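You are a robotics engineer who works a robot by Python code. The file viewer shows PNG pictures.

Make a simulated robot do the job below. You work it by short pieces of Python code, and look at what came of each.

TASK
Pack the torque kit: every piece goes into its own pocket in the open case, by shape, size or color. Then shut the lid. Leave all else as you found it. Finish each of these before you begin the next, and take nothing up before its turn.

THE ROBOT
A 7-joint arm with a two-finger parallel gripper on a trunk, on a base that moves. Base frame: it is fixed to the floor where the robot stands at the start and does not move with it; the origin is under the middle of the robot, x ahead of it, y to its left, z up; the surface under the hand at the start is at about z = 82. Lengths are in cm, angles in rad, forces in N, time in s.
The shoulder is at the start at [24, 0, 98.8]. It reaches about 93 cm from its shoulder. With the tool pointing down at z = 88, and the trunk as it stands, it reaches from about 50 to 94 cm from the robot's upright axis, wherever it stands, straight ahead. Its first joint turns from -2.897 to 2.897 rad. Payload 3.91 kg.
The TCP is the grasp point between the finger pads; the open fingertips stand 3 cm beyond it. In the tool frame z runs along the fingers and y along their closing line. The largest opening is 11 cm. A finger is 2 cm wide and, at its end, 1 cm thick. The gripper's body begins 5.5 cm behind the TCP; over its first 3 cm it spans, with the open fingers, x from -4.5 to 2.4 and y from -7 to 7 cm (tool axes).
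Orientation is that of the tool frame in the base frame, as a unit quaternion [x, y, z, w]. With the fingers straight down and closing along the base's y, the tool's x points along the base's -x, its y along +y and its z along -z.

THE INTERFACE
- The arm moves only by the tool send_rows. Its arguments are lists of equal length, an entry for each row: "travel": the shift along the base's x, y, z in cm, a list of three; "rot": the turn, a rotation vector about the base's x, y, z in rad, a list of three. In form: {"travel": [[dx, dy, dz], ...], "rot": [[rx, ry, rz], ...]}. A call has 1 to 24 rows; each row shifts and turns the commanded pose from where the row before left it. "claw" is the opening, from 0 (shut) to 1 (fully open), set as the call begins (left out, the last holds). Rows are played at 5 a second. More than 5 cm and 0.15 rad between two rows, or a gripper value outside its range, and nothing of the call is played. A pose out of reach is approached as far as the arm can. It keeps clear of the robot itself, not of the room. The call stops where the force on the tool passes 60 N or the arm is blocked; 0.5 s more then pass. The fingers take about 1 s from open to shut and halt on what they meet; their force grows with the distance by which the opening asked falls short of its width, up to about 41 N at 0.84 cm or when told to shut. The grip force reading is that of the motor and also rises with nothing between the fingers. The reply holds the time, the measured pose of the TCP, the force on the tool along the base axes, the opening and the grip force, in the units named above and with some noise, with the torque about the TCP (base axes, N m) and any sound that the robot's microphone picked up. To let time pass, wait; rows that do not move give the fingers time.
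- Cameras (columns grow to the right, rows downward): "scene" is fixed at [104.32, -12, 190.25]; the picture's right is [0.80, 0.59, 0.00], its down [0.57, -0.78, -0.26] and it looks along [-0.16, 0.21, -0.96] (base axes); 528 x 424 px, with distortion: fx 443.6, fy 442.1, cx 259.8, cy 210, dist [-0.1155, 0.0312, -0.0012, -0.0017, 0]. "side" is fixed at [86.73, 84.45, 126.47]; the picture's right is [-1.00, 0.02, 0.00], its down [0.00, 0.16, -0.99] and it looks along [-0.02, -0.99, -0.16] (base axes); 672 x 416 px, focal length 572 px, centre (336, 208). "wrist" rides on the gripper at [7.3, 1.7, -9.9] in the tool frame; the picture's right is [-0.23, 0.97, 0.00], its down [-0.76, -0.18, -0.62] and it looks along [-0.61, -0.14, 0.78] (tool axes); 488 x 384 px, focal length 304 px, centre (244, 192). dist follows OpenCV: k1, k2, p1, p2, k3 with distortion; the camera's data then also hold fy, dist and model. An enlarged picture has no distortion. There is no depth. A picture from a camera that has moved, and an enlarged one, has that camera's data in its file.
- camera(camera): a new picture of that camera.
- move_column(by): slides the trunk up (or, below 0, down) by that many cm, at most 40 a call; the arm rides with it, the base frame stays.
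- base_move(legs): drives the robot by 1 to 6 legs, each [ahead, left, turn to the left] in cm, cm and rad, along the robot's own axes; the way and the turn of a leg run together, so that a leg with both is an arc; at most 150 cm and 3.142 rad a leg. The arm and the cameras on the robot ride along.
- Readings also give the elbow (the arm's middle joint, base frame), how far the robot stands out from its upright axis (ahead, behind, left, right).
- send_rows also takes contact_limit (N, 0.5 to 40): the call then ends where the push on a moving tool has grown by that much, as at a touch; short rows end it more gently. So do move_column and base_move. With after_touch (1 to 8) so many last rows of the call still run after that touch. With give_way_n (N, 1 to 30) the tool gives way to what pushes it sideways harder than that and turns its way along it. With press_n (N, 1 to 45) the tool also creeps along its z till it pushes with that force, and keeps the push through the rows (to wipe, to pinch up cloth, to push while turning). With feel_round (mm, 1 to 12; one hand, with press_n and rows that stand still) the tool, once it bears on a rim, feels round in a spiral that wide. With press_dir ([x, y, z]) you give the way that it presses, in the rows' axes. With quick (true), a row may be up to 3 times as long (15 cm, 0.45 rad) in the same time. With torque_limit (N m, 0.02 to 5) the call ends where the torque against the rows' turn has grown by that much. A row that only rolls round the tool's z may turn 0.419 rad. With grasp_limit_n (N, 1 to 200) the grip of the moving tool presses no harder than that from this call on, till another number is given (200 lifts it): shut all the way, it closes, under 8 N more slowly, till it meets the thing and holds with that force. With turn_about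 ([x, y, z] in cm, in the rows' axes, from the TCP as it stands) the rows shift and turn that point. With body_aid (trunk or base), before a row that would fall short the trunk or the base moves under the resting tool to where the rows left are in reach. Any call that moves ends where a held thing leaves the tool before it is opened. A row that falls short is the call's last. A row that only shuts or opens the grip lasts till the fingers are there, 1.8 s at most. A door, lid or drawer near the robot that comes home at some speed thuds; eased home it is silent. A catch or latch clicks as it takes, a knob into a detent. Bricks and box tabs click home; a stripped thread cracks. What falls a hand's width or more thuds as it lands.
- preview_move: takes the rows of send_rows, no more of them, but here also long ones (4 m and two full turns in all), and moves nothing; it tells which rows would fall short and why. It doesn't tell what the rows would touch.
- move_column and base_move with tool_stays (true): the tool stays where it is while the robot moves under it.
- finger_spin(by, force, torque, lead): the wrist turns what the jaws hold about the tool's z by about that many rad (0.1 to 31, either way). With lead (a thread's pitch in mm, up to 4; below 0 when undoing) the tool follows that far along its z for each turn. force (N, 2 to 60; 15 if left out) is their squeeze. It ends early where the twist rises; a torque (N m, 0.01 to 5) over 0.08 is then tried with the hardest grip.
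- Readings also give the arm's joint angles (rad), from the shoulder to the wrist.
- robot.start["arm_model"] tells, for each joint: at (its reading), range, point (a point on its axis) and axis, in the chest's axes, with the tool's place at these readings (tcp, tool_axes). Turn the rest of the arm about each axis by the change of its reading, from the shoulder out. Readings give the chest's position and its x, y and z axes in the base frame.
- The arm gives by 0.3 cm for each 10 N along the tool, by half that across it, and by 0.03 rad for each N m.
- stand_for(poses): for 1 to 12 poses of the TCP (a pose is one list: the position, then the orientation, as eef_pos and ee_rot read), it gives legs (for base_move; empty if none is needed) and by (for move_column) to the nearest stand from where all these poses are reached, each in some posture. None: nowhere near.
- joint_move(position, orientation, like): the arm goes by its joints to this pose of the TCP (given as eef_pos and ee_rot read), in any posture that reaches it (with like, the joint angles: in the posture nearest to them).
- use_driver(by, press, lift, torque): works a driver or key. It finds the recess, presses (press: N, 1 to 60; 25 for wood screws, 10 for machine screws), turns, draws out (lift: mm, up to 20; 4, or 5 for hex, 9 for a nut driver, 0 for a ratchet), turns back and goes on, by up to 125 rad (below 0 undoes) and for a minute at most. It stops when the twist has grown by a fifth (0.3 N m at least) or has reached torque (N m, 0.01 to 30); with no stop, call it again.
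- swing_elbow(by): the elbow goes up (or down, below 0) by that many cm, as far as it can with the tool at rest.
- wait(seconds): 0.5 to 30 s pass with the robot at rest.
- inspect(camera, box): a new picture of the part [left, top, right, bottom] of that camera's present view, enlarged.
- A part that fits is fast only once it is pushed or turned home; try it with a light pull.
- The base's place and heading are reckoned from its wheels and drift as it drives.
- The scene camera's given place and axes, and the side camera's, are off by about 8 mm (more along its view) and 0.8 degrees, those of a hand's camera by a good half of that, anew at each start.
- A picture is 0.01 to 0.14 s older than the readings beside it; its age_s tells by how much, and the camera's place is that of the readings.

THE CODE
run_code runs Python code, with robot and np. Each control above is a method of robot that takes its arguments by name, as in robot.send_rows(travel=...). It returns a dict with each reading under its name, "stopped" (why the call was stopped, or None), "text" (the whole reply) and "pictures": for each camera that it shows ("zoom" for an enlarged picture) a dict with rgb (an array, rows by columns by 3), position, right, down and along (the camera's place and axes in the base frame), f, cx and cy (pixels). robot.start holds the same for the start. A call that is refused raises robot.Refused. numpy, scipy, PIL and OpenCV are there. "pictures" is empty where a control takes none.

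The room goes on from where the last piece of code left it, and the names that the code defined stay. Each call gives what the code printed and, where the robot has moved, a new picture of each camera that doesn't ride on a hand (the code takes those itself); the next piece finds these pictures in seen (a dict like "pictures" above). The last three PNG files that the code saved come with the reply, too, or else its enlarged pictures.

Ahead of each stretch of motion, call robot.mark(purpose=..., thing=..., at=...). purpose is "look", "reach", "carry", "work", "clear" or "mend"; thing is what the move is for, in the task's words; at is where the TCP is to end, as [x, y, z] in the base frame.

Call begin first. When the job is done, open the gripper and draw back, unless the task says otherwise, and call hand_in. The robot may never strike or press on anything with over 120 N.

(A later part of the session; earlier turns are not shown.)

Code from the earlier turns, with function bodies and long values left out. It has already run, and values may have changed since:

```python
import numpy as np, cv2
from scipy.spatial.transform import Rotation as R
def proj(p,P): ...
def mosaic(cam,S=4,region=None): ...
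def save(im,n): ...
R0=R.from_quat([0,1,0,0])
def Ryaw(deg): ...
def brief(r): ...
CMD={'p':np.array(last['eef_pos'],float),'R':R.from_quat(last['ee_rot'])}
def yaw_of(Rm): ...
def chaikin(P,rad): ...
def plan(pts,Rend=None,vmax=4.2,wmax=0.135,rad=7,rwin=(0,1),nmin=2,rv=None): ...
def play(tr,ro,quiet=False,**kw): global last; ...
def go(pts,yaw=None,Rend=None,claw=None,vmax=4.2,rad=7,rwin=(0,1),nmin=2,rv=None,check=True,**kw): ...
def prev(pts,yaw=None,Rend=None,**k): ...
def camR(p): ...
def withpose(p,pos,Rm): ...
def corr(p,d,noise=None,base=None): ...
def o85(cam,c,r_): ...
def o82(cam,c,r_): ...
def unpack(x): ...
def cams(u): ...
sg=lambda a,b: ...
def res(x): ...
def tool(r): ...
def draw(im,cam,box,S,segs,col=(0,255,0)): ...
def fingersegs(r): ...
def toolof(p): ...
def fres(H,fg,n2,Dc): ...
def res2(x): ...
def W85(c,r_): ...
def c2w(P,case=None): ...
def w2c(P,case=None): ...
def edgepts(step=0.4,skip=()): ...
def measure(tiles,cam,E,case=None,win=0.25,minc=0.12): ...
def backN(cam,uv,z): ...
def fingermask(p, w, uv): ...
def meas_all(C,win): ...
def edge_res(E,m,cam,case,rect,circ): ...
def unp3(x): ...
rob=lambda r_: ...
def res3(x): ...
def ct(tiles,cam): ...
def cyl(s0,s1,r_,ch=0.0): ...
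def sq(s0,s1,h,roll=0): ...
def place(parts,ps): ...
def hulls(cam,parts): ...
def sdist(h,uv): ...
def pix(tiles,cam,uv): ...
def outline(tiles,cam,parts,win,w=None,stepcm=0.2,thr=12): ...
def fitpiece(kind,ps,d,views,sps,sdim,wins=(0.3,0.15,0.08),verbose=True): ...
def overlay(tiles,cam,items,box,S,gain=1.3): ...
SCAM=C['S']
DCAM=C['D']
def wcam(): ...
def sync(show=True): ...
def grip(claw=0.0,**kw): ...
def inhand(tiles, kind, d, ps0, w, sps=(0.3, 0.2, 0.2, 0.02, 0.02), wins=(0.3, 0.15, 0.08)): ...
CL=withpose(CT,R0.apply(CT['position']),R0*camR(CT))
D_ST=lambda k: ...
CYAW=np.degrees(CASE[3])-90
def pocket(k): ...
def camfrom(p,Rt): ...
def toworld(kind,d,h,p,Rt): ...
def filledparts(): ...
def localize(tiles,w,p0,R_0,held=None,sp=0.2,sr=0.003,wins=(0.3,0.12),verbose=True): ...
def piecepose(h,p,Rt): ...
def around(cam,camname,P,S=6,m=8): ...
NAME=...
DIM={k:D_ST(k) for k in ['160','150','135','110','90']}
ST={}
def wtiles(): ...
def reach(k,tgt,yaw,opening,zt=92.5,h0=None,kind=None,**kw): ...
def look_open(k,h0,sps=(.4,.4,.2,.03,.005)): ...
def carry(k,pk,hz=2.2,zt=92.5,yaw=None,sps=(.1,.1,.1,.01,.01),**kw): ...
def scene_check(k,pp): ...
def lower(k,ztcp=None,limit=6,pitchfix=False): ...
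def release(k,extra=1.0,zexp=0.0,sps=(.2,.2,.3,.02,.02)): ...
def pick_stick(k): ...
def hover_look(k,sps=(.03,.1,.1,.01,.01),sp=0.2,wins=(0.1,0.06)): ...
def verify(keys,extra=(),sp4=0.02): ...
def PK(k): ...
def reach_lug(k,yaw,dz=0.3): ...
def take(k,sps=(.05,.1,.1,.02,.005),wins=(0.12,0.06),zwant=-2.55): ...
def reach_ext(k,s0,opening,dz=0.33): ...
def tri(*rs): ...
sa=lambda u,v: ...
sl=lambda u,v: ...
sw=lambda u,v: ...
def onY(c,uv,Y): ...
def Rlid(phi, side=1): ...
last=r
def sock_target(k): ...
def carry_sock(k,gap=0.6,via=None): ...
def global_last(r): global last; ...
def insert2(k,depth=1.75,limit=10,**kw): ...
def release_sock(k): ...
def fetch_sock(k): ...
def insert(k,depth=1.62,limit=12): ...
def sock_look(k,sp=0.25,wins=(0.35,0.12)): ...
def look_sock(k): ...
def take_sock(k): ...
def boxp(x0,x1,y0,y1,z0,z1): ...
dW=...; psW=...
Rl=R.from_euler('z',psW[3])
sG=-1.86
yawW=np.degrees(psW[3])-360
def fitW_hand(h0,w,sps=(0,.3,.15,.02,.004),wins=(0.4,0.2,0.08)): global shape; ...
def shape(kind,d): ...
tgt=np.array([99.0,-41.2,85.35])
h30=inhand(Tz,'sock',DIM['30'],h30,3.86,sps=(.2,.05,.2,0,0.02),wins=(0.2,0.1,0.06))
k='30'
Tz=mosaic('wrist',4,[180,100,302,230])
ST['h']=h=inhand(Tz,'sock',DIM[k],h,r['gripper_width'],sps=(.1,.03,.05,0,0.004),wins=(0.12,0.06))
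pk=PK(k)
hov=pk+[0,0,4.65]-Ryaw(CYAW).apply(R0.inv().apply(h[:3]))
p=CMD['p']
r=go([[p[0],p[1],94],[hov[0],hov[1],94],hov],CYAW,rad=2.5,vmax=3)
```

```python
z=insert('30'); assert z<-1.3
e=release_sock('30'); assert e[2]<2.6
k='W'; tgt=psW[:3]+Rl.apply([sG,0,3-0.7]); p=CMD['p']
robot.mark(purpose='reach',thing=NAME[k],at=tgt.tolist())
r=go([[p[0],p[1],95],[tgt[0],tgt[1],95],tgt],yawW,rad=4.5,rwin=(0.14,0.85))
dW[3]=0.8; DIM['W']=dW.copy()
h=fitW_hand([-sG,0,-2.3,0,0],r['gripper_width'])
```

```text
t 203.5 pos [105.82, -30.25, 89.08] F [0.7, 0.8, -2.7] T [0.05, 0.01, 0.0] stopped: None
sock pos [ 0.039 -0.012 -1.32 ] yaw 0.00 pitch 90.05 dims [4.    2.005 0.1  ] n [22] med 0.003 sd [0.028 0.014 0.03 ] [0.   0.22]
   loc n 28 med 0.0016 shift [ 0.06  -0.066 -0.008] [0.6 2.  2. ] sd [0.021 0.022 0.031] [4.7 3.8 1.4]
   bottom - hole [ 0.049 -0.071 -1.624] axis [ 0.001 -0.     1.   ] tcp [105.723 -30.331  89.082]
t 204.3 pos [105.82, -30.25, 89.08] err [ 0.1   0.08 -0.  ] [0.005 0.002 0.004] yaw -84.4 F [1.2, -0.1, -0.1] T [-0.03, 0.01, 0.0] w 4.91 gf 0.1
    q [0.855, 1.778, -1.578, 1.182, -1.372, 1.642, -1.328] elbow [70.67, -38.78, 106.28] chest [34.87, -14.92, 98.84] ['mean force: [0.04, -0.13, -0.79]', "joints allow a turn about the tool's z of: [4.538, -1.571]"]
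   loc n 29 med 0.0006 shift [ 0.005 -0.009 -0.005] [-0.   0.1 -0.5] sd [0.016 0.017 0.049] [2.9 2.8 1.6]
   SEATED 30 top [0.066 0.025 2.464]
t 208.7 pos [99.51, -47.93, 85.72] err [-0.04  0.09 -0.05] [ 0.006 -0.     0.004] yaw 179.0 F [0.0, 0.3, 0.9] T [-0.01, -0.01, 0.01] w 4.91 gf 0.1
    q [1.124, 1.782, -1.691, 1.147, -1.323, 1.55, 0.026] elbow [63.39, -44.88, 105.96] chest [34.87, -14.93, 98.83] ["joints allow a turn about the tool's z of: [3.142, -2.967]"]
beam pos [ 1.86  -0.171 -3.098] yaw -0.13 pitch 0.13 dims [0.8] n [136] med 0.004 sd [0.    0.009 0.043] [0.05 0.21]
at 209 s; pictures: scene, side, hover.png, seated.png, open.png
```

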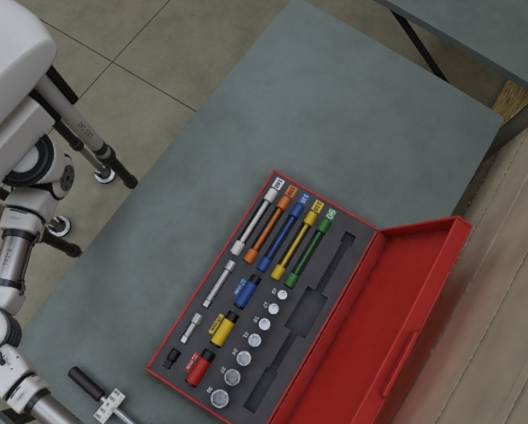

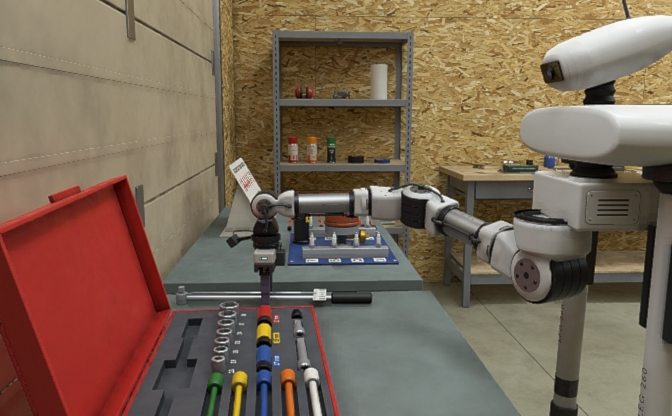

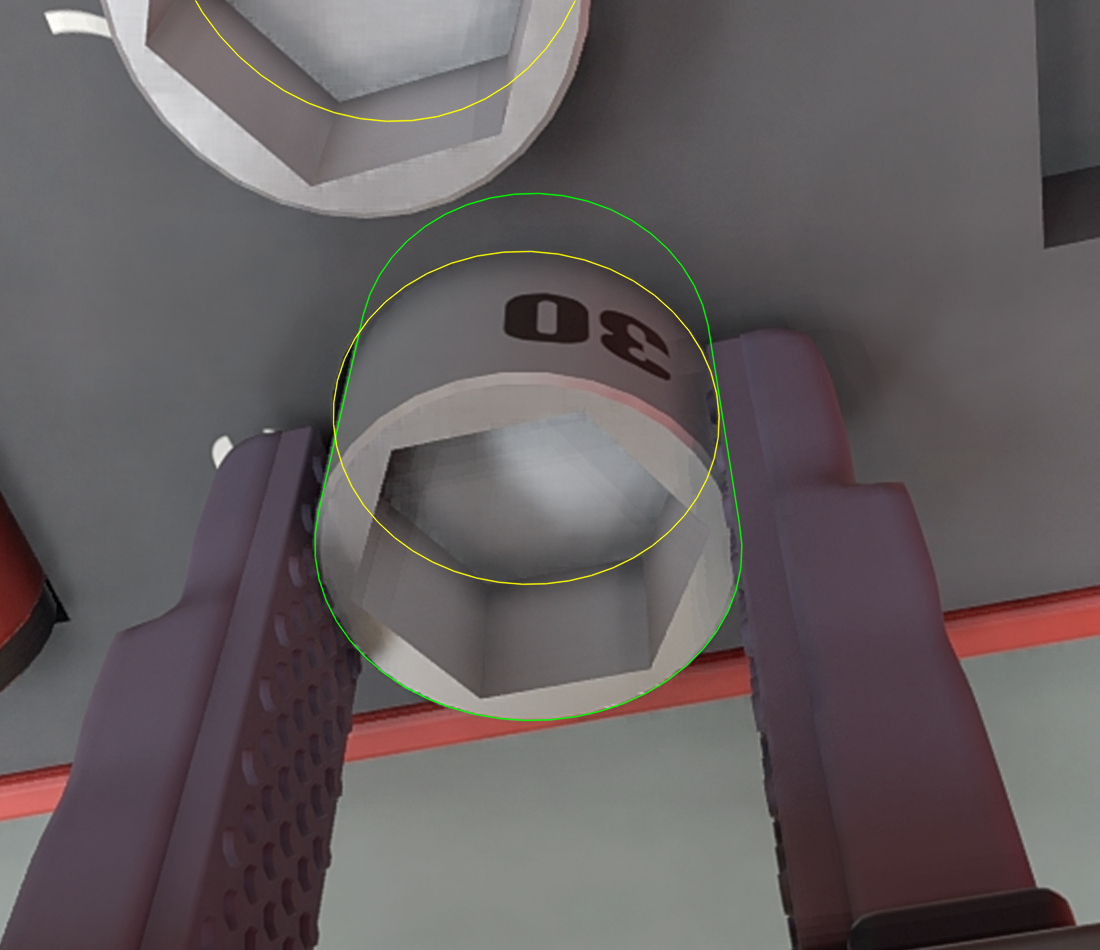

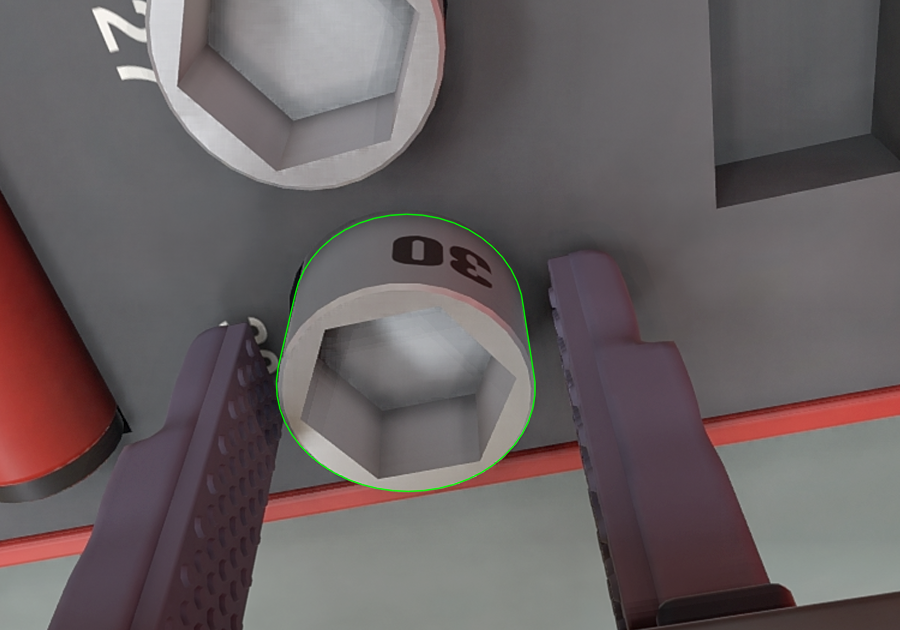

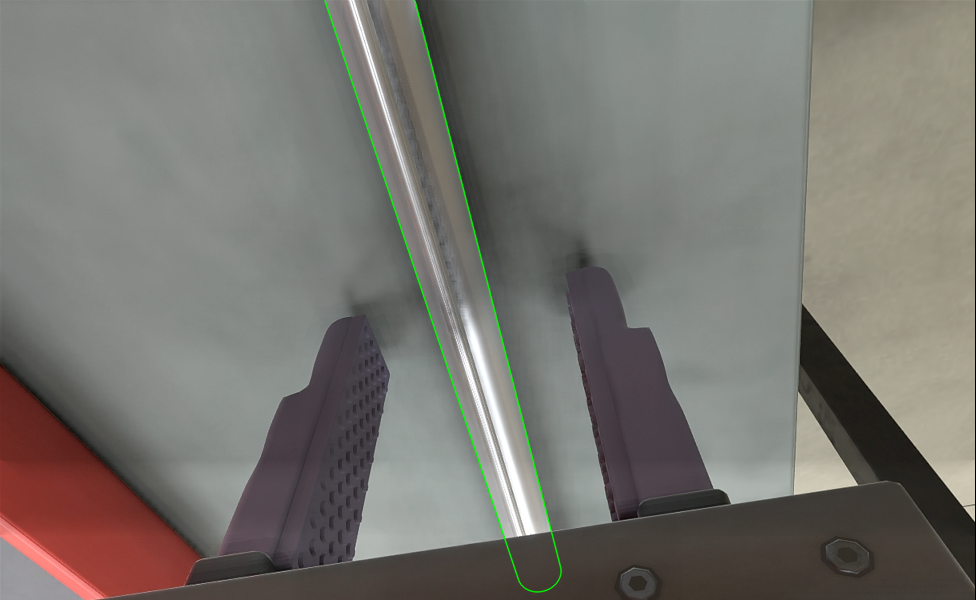

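```python
dW[3]=0.75; DIM['W']=dW.copy()
h=fitW_hand([-sG,-0.05,-2.3,0,0],4.91)
assert abs(h[1])<0.2 and -2.6<h[2]<-2.0
robot.mark(purpose='reach',thing=NAME['W'],at=CMD['p'].tolist())
r=grip(0)
h=fitW_hand([-sG,0,h[2],0,0],r['gripper_width'],sps=(0,.05,.1,.01,.004),wins=(0.15,0.08))
ST['h']=h
pkW=c2w([23.148,(19.299-28.436)/2]); ST['pk']=pkW
hovW=pkW+[0,0,1.5+1.2]-Ryaw(CYAW).apply(R0.inv().apply(h[:3])); p=CMD['p']
ptsW=[[p[0],p[1],95],[98.5,-34,95.5],[104,-12,95.5],[hovW[0],hovW[1],95],hovW]
tr,ro=plan(ptsW,Ryaw(CYAW),vmax=3.6,wmax=0.11,rad=6,rwin=(0.1,0.72))
P=p.copy(); Rr=CMD['R']
for a,b in zip(tr,ro):
    P=P+a; Rr=R.from_rotvec(b)*Rr; Q=np.concatenate(toworld('wrench',dW,h,P,Rr)); Qc=w2c(Q)
    m=Qc[:,1]>-36.5; clr=(28.6+0.268*np.clip(Qc[m,2],0,None)-Qc[m,0]).min() if m.any() else 99
    print(P.round(1),'yaw %.0f'%yaw_of(Rr),'lid clearance %.1f'%clr,'low %.1f'%Q[:,2].min(),'ymin %.1f'%Q[:,1].min())
print(len(tr))
```

```text
beam pos [ 1.86  -0.032 -2.331] yaw -0.15 pitch -0.00 dims [0.75] n [130] med 0.001 sd [0.    0.008 0.042] [0.05 0.21]
t 209.6 pos [99.52, -47.9, 85.74] err [-0.03  0.12 -0.03] [ 0.006 -0.     0.004] yaw 179.0 F [0.5, 0.8, 0.3] T [0.01, -0.02, -0.04] w 1.43 gf 40.7
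    q [1.124, 1.782, -1.691, 1.147, -1.323, 1.55, 0.028] elbow [63.39, -44.88, 105.96] chest [34.87, -14.92, 98.83] ['mean force: [0.07, 0.05, 0.01]', "joints allow a turn about the tool's z of: [3.142, -2.967]"]
beam pos [ 1.86   0.    -2.343] yaw -0.11 pitch 0.02 dims [0.75] n [82] med 0.001 sd [0.    0.012 0.047] [0.08 0.22]
[ 99.5 -48.   86.3] yaw 179 lid clearance 99.0 low 82.4 ymin -51.7
[ 99.5 -48.   87.9] yaw 179 lid clearance 99.0 low 84.0 ymin -51.7
[ 99.5 -47.9  90.2] yaw 179 lid clearance 99.0 low 86.3 ymin -51.7
[ 99.5 -47.3  92.4] yaw -179 lid clearance 99.0 low 88.5 ymin -51.6
[ 99.4 -45.8  94.1] yaw -172 lid clearance 99.0 low 90.3 ymin -51.7
[ 99.2 -43.7  95. ] yaw -166 lid clearance 99.0 low 91.2 ymin -51.1
[ 99.1 -41.4  95.2] yaw -160 lid clearance 0.4 low 91.4 ymin -51.4
[ 98.9 -39.1  95.3] yaw -154 lid clearance 1.0 low 91.5 ymin -51.6
[ 98.8 -36.8  95.4] yaw -147 lid clearance 1.8 low 91.5 ymin -51.6
[ 98.9 -34.5  95.4] yaw -141 lid clearance 2.7 low 91.6 ymin -51.4
[ 99.2 -32.2  95.5] yaw -135 lid clearance 3.6 low 91.6 ymin -51.1
[ 99.6 -29.9  95.5] yaw -128 lid clearance 4.5 low 91.6 ymin -50.6
[100.1 -27.7  95.5] yaw -122 lid clearance 5.5 low 91.6 ymin -49.8
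[100.6 -25.4  95.5] yaw -116 lid clearance 6.6 low 91.6 ymin -48.9
[101.2 -23.2  95.5] yaw -110 lid clearance 7.8 low 91.6 ymin -47.6
[101.8 -20.9  95.5] yaw -103 lid clearance 9.1 low 91.6 ymin -46.0
[102.3 -18.7  95.5] yaw -97 lid clearance 10.5 low 91.6 ymin -44.2
[102.9 -16.5  95.5] yaw -91 lid clearance 11.9 low 91.6 ymin -42.1
[103.6 -14.3  95.5] yaw -85 lid clearance 11.3 low 91.6 ymin -39.8
[104.5 -12.1  95.4] yaw -85 lid clearance 10.2 low 91.6 ymin -37.7
[105.5 -10.1  95.4] yaw -85 lid clearance 9.0 low 91.5 ymin -35.6
[106.7  -8.1  95.3] yaw -85 lid clearance 7.6 low 91.4 ymin -33.7
[108.1  -6.2  95.1] yaw -85 lid clearance 6.0 low 91.2 ymin -31.8
[109.3  -4.4  94.3] yaw -85 lid clearance 4.4 low 90.4 ymin -30.0
[110.1  -3.3  92.5] yaw -85 lid clearance 3.1 low 88.7 ymin -28.9
[110.2  -3.2  91. ] yaw -85 lid clearance 2.6 low 87.1 ymin -28.7
[110.2  -3.2  90.4] yaw -85 lid clearance 2.4 low 86.6 ymin -28.7
27
at 210 s; pictures: scene, side, open.png
```

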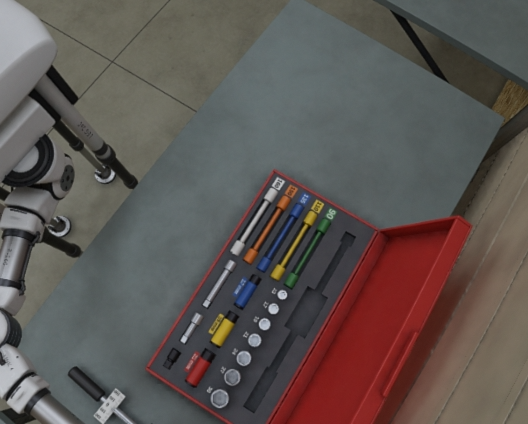

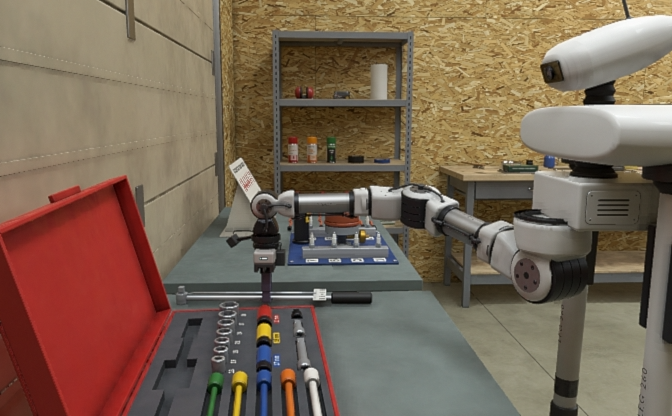

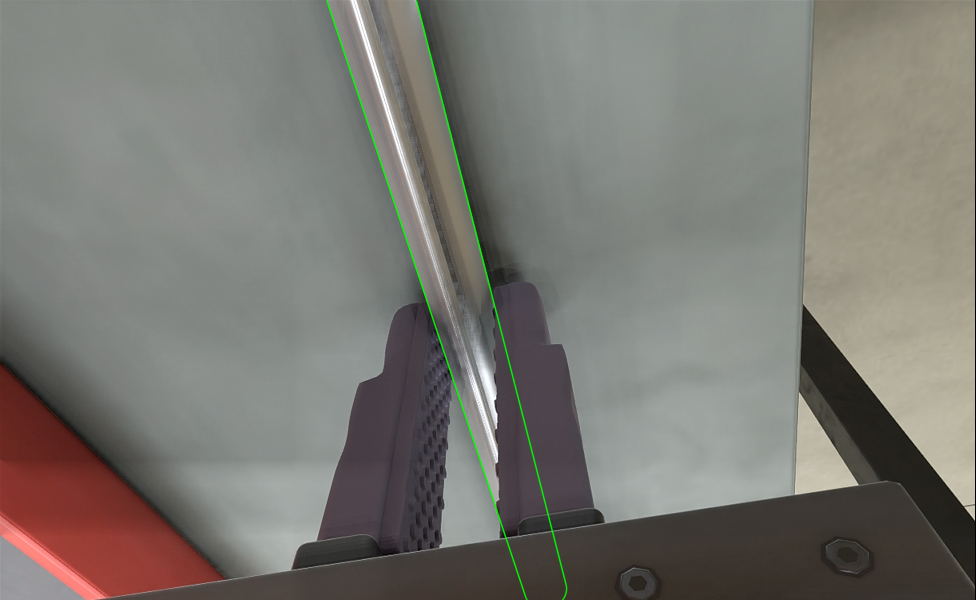

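```python
robot.mark(purpose='carry',thing=NAME['W'],at=[float(hovW[0]),float(hovW[1]),87.7])
r=play([[0,0,0.5],[0,0,0.9],[0,0,0.6]],np.zeros((3,3)))
h=fitW_hand(ST['h'],r['gripper_width'],sps=(0,.05,.1,.01,.03),wins=(0.25,0.1))
Td=mosaic('side',4,[165,255,385,330])
pp=piecepose(h,CMD['p'],CMD['R']); pp2,_=fitpiece('wrench',pp,dW,[(Td,DCAM,None)],[.3,0.05,.4,0.002,.03],0,wins=(0.5,0.25,0.1))
save(overlay(Td,DCAM,[('wrench',pp2,dW)],[165,255,385,325],7),'b.png')
p=CMD['p']
ptsW=[[p[0]-2,p[1],95],[94,-38,95.5],[101,-14,95.5],[hovW[0],hovW[1],95],hovW]
tr,ro=plan(ptsW,Ryaw(CYAW),vmax=3.8,wmax=0.125,rad=6,rwin=(0.08,0.72))
P=p.copy(); Rr=CMD['R']; out=[]
for a,b in zip(tr,ro):
    P=P+a; Rr=R.from_rotvec(b)*Rr; Q=np.concatenate(toworld('wrench',dW,ST['h'],P,Rr)); Qc=w2c(Q)
    m=Qc[:,1]>-37.5; clr=(28.6+0.268*np.clip(Qc[m,2],0,None)-Qc[m,0]).min() if m.any() else 99
    out.append((round(float(clr),1),round(float(Q[:,2].min()),1)))
print(len(tr),out); print(robot.preview_move(travel=tr[:24].tolist(),rot=ro[:24].tolist())['text'])
```

```text
t 211.1 pos [99.44, -47.96, 87.61] err [-0.11  0.06 -0.16] [ 0.004 -0.002  0.004] yaw 179.0 F [0.1, 0.1, -7.1] T [0.0, -0.24, 0.0] w 1.43 gf 40.9
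    q [1.122, 1.808, -1.674, 1.136, -1.309, 1.576, 0.023] elbow [63.76, -44.83, 107.44] chest [34.91, -14.94, 98.82] ["joints allow a turn about the tool's z of: [3.142, -2.967]"]
beam pos [ 1.86   0.046 -2.353] yaw 0.51 pitch -2.65 dims [0.75] n [77] med 0.003 sd [0.    0.019 0.076] [0.17 0.7 ]
wrench pos [ 97.685 -47.996  85.468] yaw 179.21 pitch -2.99 dims [47.438  1.393  1.089  0.75   1.433 10.     0.409 14.183 11.216  3.979  0.918  1.191] n [374] med 0.024 sd [0.009 0.036 0.012] [0.1  0.04]
24 [(99.0, 84.5), (99.0, 86.2), (99.0, 88.7), (99.0, 90.6), (4.0, 91.3), (4.2, 91.5), (5.1, 91.6), (5.9, 91.6), (6.5, 91.6), (7.2, 91.6), (8.0, 91.6), (9.0, 91.6), (10.2, 91.6), (11.5, 91.6), (12.8, 91.6), (14.0, 91.6), (12.6, 91.6), (10.9, 91.5), (9.0, 91.4), (7.1, 91.3), (5.1, 90.7), (3.3, 89.0), (2.6, 87.2), (2.4, 86.6)]
every row is in reach
at 211 s; pictures: scene, side, open.png, b.png
```

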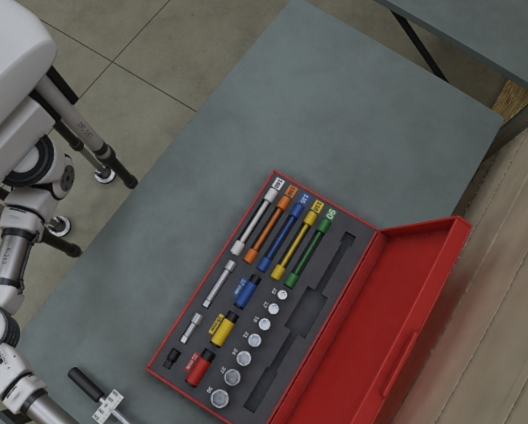

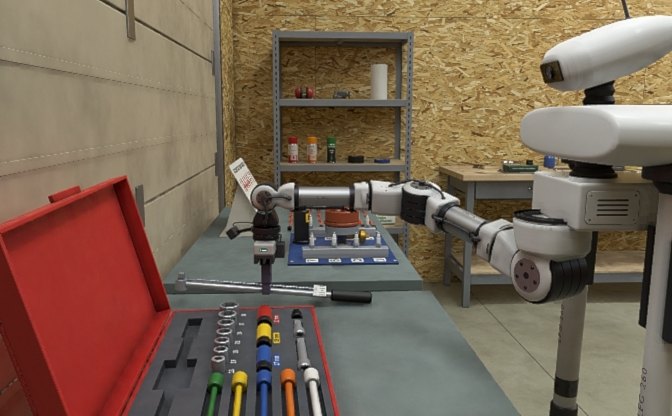

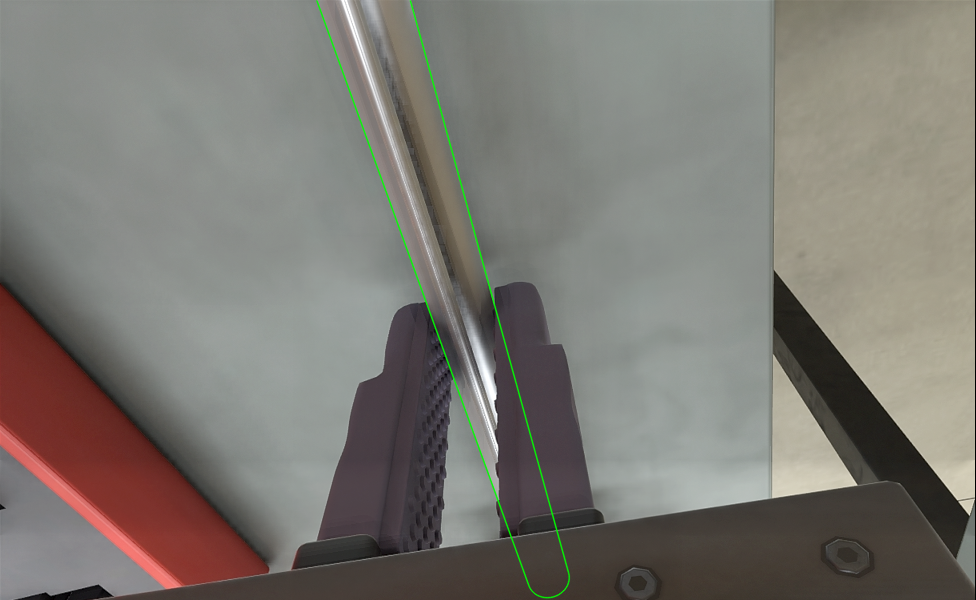

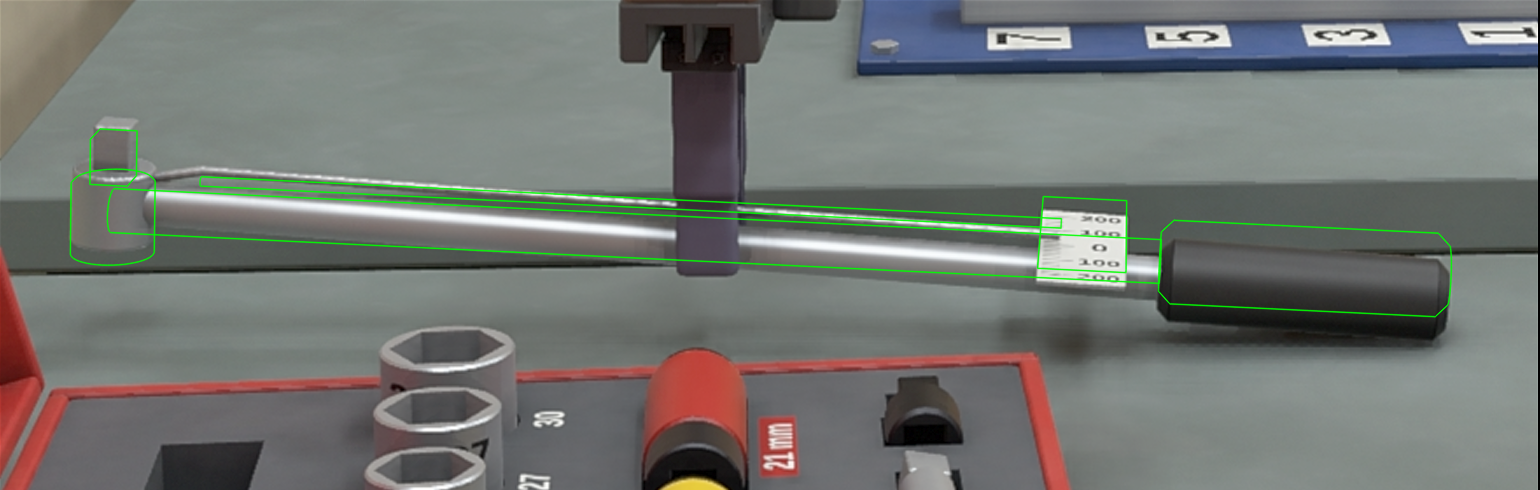

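```python
robot.mark(purpose='mend',thing=NAME['W'],at=[95.25,-47.93,85.7])
r=play([[0,0,-0.7],[0,0,-0.8],[0,0,-0.45]],np.zeros((3,3)))
r=grip(3.0/11)
ax=Rl.apply([1,0,0]); d=ax*4.3
r=play([d*0.2,d*0.3,d*0.3,d*0.2+[0,0,-0.1]],np.zeros((4,3)))
sG=-1.86+4.3
h=fitW_hand([-sG,0,-2.25,0,0],3.0)
Td=mosaic('side',4,[165,255,385,330]); Ts=mosaic('scene',5,[50,340,170,424])
psW2,_=fitpiece('wrench',psW,dW,[(Td,DCAM,None),(Ts,SCAM,None)],[.3,.3,.05,0.01,.002],0,wins=(0.3,0.15,0.08))
save(overlay(Td,DCAM,[('wrench',psW2,dW)],[165,255,385,325],7),'b.png')
```

```text
t 212.2 pos [99.45, -47.91, 85.96] err [-0.1   0.11  0.14] [0.    0.012 0.008] yaw 179.2 F [0.3, -0.1, -5.4] T [-0.04, 0.24, 0.01] w 1.43 gf 41.4
    q [1.119, 1.787, -1.693, 1.14, -1.321, 1.564, 0.026] elbow [63.54, -44.86, 106.44] chest [34.9, -14.94, 98.83] ["joints allow a turn about the tool's z of: [3.142, -2.967]"]
t 213.7 pos [99.44, -47.84, 85.71] err [-0.11  0.18 -0.11] [-0.    -0.     0.006] yaw 179.1 F [0.8, 1.1, 0.4] T [0.02, -0.02, -0.02] w 3.05 gf 0.1
    q [1.124, 1.785, -1.691, 1.152, -1.325, 1.55, 0.031] elbow [63.49, -45.11, 106.49] chest [34.87, -14.92, 98.83] ['mean force: [0.32, -0.13, -1.19]', "joints allow a turn about the tool's z of: [3.142, -2.967]"]
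t 214.9 pos [95.18, -47.97, 85.87] err [-0.07 -0.04  0.15] [-0.002  0.     0.004] yaw 179.0 F [0.5, -0.4, 0.3] T [0.04, 0.01, -0.06] w 3.05 gf 0.1
    q [1.265, 1.808, -1.672, 1.353, -1.318, 1.524, 0.091] elbow [59.07, -47.13, 106.95] chest [34.86, -14.92, 98.83] ["joints allow a turn about the tool's z of: [2.967, -2.967]"]
beam pos [-2.44  -0.015 -2.4  ] yaw 0.19 pitch 0.01 dims [0.75] n [108] med 0.001 sd [0.    0.009 0.047] [0.07 0.22]
wrench pos [ 97.609 -47.979  83.425] yaw 179.05 pitch 0.03 dims [47.438  1.393  1.089  0.75   1.433 10.     0.409 14.183 11.216  3.979  0.918  1.191] n [732, 295] med 0.015 sd [0.002 0.006 0.003] [0.02 0.01]
at 215 s; pictures: scene, side, open.png, b.png
```

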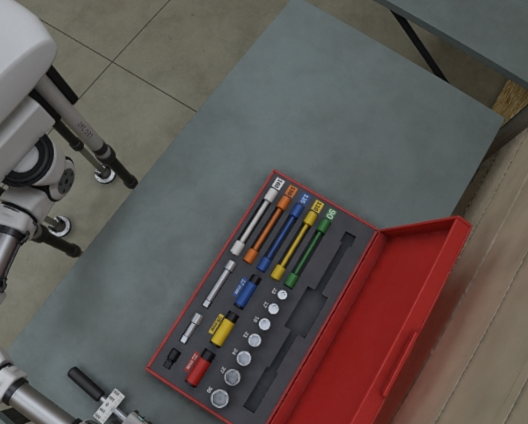

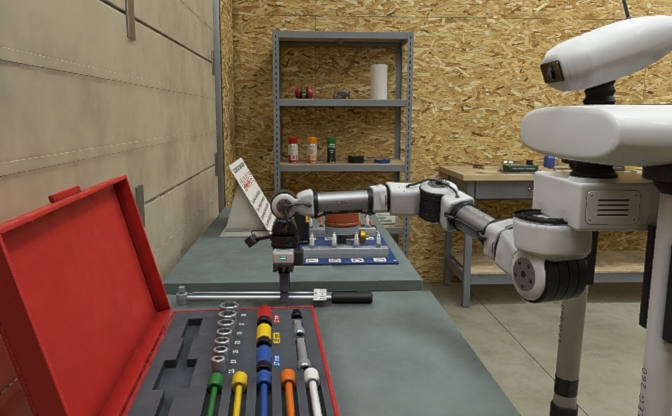

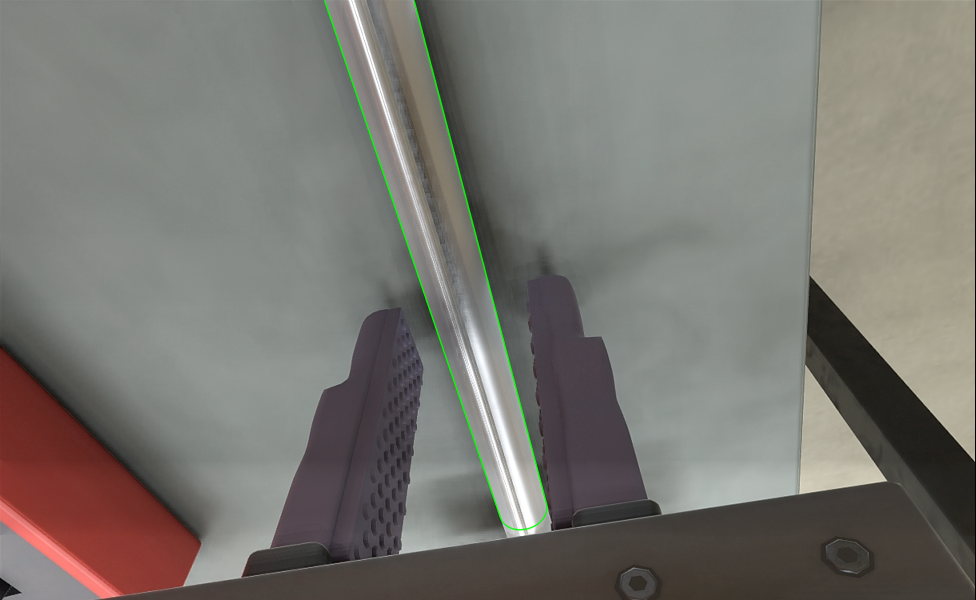

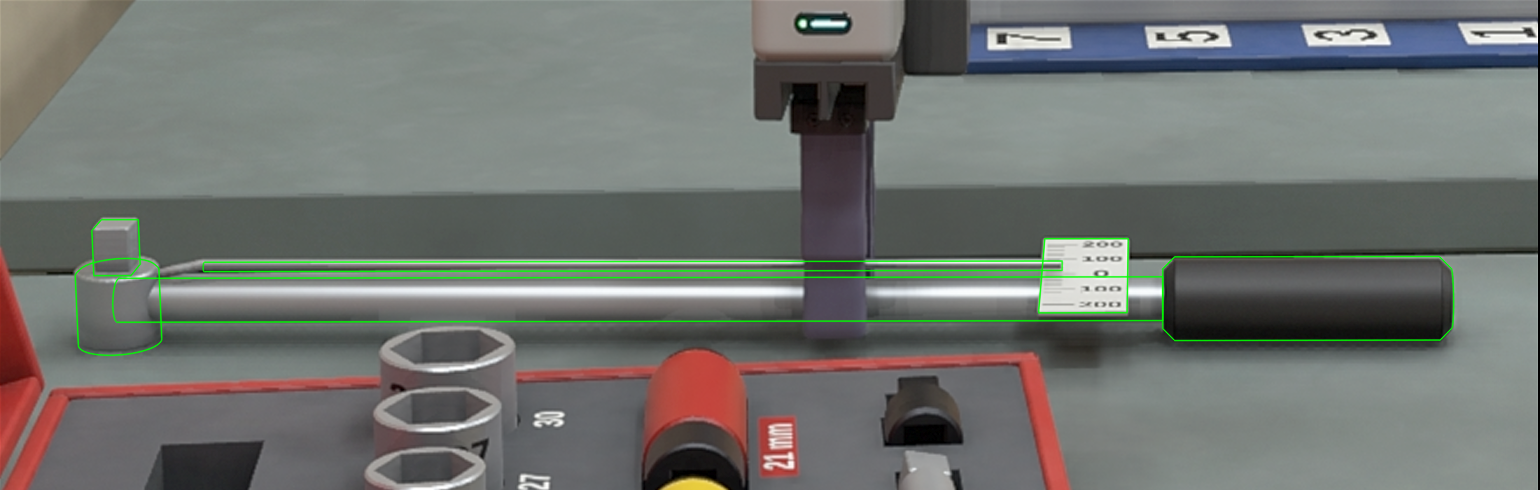

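```python
sG=float((np.array([95.2,-47.95])-psW2[:2])@[np.cos(psW2[3]),np.sin(psW2[3])]); print(sG)
robot.mark(purpose='reach',thing=NAME['W'],at=CMD['p'].tolist())
r=grip(0)
hovW=pkW+[0,0,1.5+1.2]-Ryaw(CYAW).apply(R0.inv().apply([-sG,0,-2.4]))
robot.mark(purpose='carry',thing=NAME['W'],at=[float(hovW[0]),float(hovW[1]),87.7])
r=play([[0,0,0.5],[0,0,0.9],[0,0,0.6]],np.zeros((3,3)))
h=fitW_hand([-sG,0,-2.4,0,0],r['gripper_width'],sps=(0,.05,.1,.01,.03),wins=(0.25,0.1))
Td=mosaic('side',4,[165,255,385,330])
pp=piecepose(h,CMD['p'],CMD['R']); pp2,_=fitpiece('wrench',pp,dW,[(Td,DCAM,None)],[.3,0.05,.4,0.002,.03],0,wins=(0.5,0.25,0.1))
save(overlay(Td,DCAM,[('wrench',pp2,dW)],[165,255,385,325],7),'b.png')
```

```text
2.40927993350193
t 215.7 pos [95.21, -47.96, 85.84] err [-0.04 -0.03  0.12] [-0.002  0.     0.006] yaw 179.1 F [0.3, 0.6, 0.7] T [-0.02, 0.01, 0.02] w 1.41 gf 41.4
    q [1.264, 1.806, -1.672, 1.351, -1.318, 1.525, 0.091] elbow [59.07, -47.13, 106.95] chest [34.87, -14.92, 98.83] ['mean force: [-0.07, -0.14, 0.25]', "joints allow a turn about the tool's z of: [2.967, -2.967]"]
t 216.7 pos [95.2, -47.97, 87.73] err [-0.05 -0.04  0.01] [-0.    -0.     0.006] yaw 179.1 F [0.0, -0.1, -7.1] T [0.01, -0.13, -0.01] w 1.41 gf 40.8
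    q [1.264, 1.831, -1.653, 1.339, -1.299, 1.55, 0.084] elbow [59.2, -46.64, 108.02] chest [34.9, -14.94, 98.82] ["joints allow a turn about the tool's z of: [2.967, -2.967]"]
beam pos [-2.409 -0.009 -2.401] yaw 0.14 pitch -0.13 dims [0.75] n [68] med 0.002 sd [0.    0.013 0.061] [0.25 1.09]
wrench pos [ 97.66  -47.926  85.249] yaw 178.92 pitch 0.09 dims [47.438  1.393  1.089  0.75   1.433 10.     0.409 14.183 11.216  3.979  0.918  1.191] n [624] med 0.019 sd [0.007 0.034 0.011] [0.1  0.03]
at 217 s; pictures: scene, side, open.png, b.png
```

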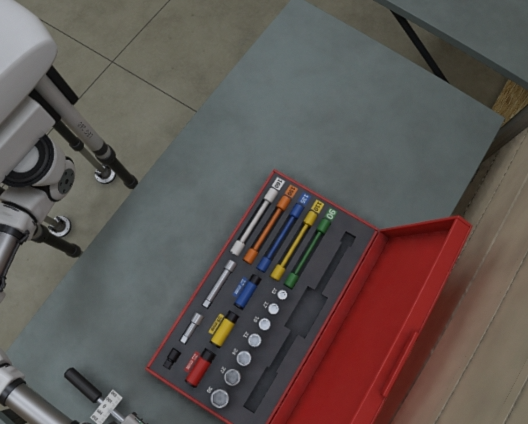

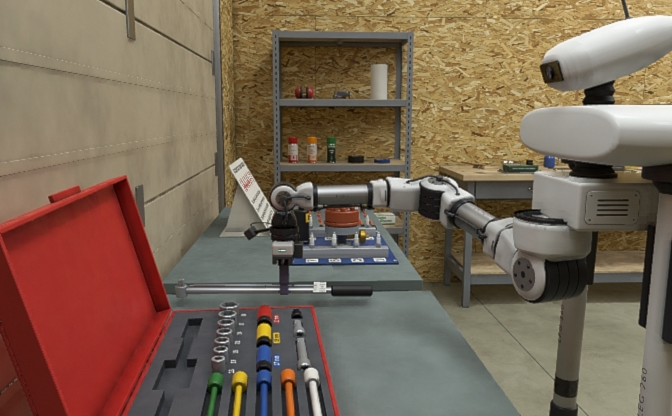

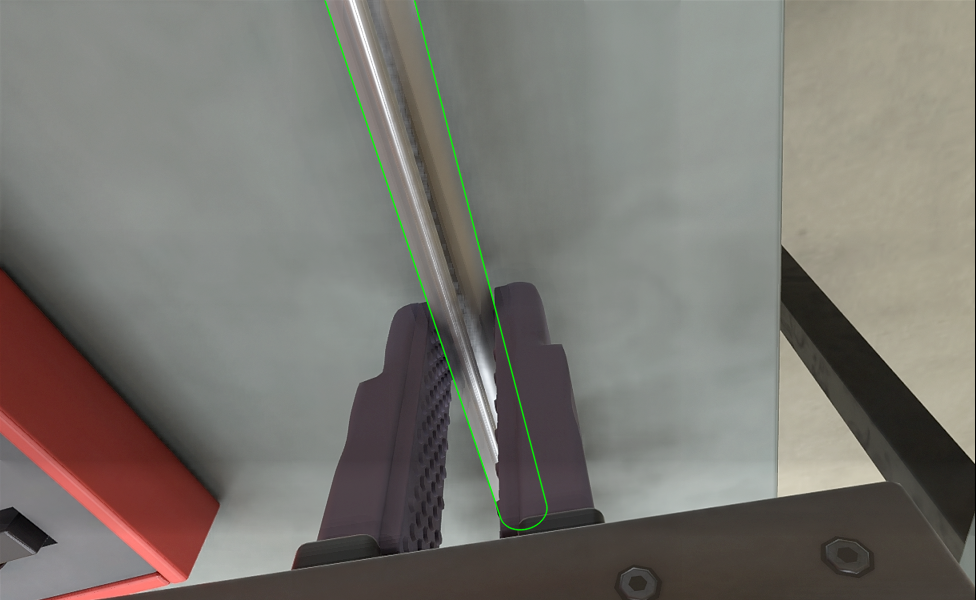

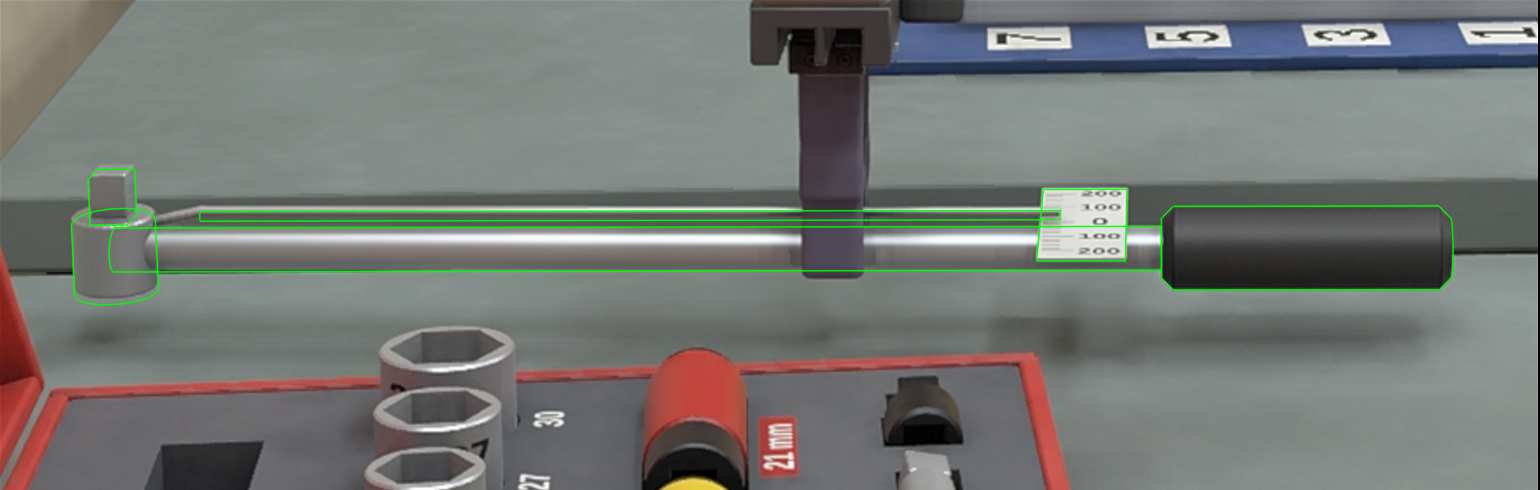

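```python
h[4]=0; ST['h']=h; p=CMD['p']
hovW=pkW+[0,0,1.5+1.8]-Ryaw(CYAW).apply(R0.inv().apply(h[:3]))
ptsW=[[p[0]-2,p[1],95.5],[90,-39,96],[100,-16,96],[hovW[0],hovW[1],96],hovW]
tr,ro=plan(ptsW,Ryaw(CYAW),vmax=3.6,wmax=0.125,rad=6,rwin=(0.07,0.74))
P=p.copy(); Rr=CMD['R']; out=[]
for a,b in zip(tr,ro):
    P=P+a; Rr=R.from_rotvec(b)*Rr; Q=np.concatenate(toworld('wrench',dW,ST['h'],P,Rr)); Qc=w2c(Q)
    m=Qc[:,1]>-37.5; clr=(28.6+0.268*np.clip(Qc[m,2],0,None)-Qc[m,0]).min() if m.any() else 99
    out.append((round(float(clr),1),round(float(Q[:,2].min()),1)))
print(len(tr),out); pv=robot.preview_move(travel=tr[:24].tolist(),rot=ro[:24].tolist())['text']; print(pv)
assert len(tr)<=24 and min(o[0] for o in out[:-3])>3 and 'every row' in pv
robot.mark(purpose='carry',thing=NAME['W'],at=[float(hovW[0]),float(hovW[1]),87.7])
r=play(tr,ro)
def wrench_look(sp=0.3):
    w=last['gripper_width']; Tw=wtiles()
    hb,_=fitpiece('beam',ST['h'],[0.75],[(Tw,CL,w)],[0,.03,.05,.01,.03],0,wins=(0.2,0.08))
    pL,RL=localize(Tw,w,CMD['p'],CMD['R'],('wrench',dW,hb),sp=sp,sr=0.006); CMD['p']=pL.copy(); CMD['R']=RL
    pp=piecepose(hb,pL,RL); P=np.concatenate(place(shape('wrench',dW),pp))
    Ts=around(SCAM,'scene',P,S=5); Td=around(DCAM,'side',P,S=5)
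    pp2,_=fitpiece('wrench',pp,dW,[(Ts,SCAM,None),(Td,DCAM,None)],[.06,.25,.06,.004,.01],0,wins=(0.3,0.15,0.08))
    ST['pp']=pp2; ST['hb']=hb; ST['Ts']=Ts; ST['Td']=Td; ST['Tw']=Tw
    for nm,q in (('wrist',pp),('fixed',pp2)):
        a=R.from_euler('ZY',[q[3],-q[4]]).apply([1,0,0]); print('   ',nm,'mid',w2c(q[:3])-w2c(pkW),'head',w2c(q[:3]-22.3*a)-[23.148,17.75,0],'handle end',w2c(q[:3]+23.7*a)-[23.148,-28.28,0],'yaw err %.2f'%(np.degrees(q[3])-CYAW))
    uv=proj(SCAM,P); box=list(uv.min(0)-8)+list(uv.max(0)+8); save(overlay(Ts,SCAM,[('wrench',pp2,dW)],box,6),'scene.png')
    uv=proj(DCAM,P); box=[uv[:,0].min()-10,uv[:,1].min()-10,uv[:,0].max()+15,416]; save(overlay(Td,DCAM,[('wrench',pp2,dW)],box,8),'side.png')
    save(overlay(Tw,CL,[('beam',hb,[0.75])],[0,0,488,300],2),'hover.png')
wrench_look()
```

```text
23 [(99.0, 84.4), (99.0, 86.2), (99.0, 88.8), (99.0, 90.9), (3.4, 91.8), (4.6, 92.0), (5.5, 92.0), (6.2, 92.1), (6.7, 92.1), (7.4, 92.1), (8.3, 92.1), (9.5, 92.1), (10.8, 92.1), (12.3, 92.1), (13.6, 92.1), (14.7, 92.1), (12.3, 92.1), (10.1, 92.1), (7.8, 92.1), (5.5, 91.5), (3.4, 89.7), (2.7, 87.8), (2.5, 87.2)]
every row is in reach
t 222.6 pos [110.51, -7.26, 91.22] err [-0.04  0.17  0.13] [ 0.001  0.002 -0.   ] yaw -84.9 F [-0.5, -0.5, -7.0] T [0.09, 0.0, 0.02] w 1.41 gf 40.6
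    q [0.375, 1.799, -1.597, 0.949, -1.365, 1.682, -1.072] elbow [78.85, -24.16, 107.08] chest [34.92, -14.92, 98.85] ["joints allow a turn about the tool's z of: [4.189, -1.92]"]
beam pos [-2.409 -0.004 -2.395] yaw 0.09 pitch -0.16 dims [0.75] n [72] med 0.001 sd [0.    0.009 0.039] [0.21 0.93]
   loc n 25 med 0.0019 shift [-0.031  0.089  0.137] [ 1.  -1.1 -2.6] sd [0.023 0.031 0.041] [3.9 4.6 2.1]
wrench pos [110.285  -4.832  88.818] yaw -85.00 pitch -0.25 dims [47.438  1.393  1.089  0.75   1.433 10.     0.409 14.183 11.216  3.979  0.918  1.191] n [442, 213] med 0.009 sd [0.002 0.003 0.006] [0.01 0.02]
    wrist mid [-0.009  0.094  3.445] head [0.016 0.075 3.528] handle end [-0.035  0.105  3.357] yaw err -0.06
    fixed mid [-0.02   0.202  3.432] head [0.023 0.183 3.528] handle end [-0.066  0.213  3.33 ] yaw err -0.11
at 223 s; pictures: scene, side, scene.png, side.png, hover.png
```

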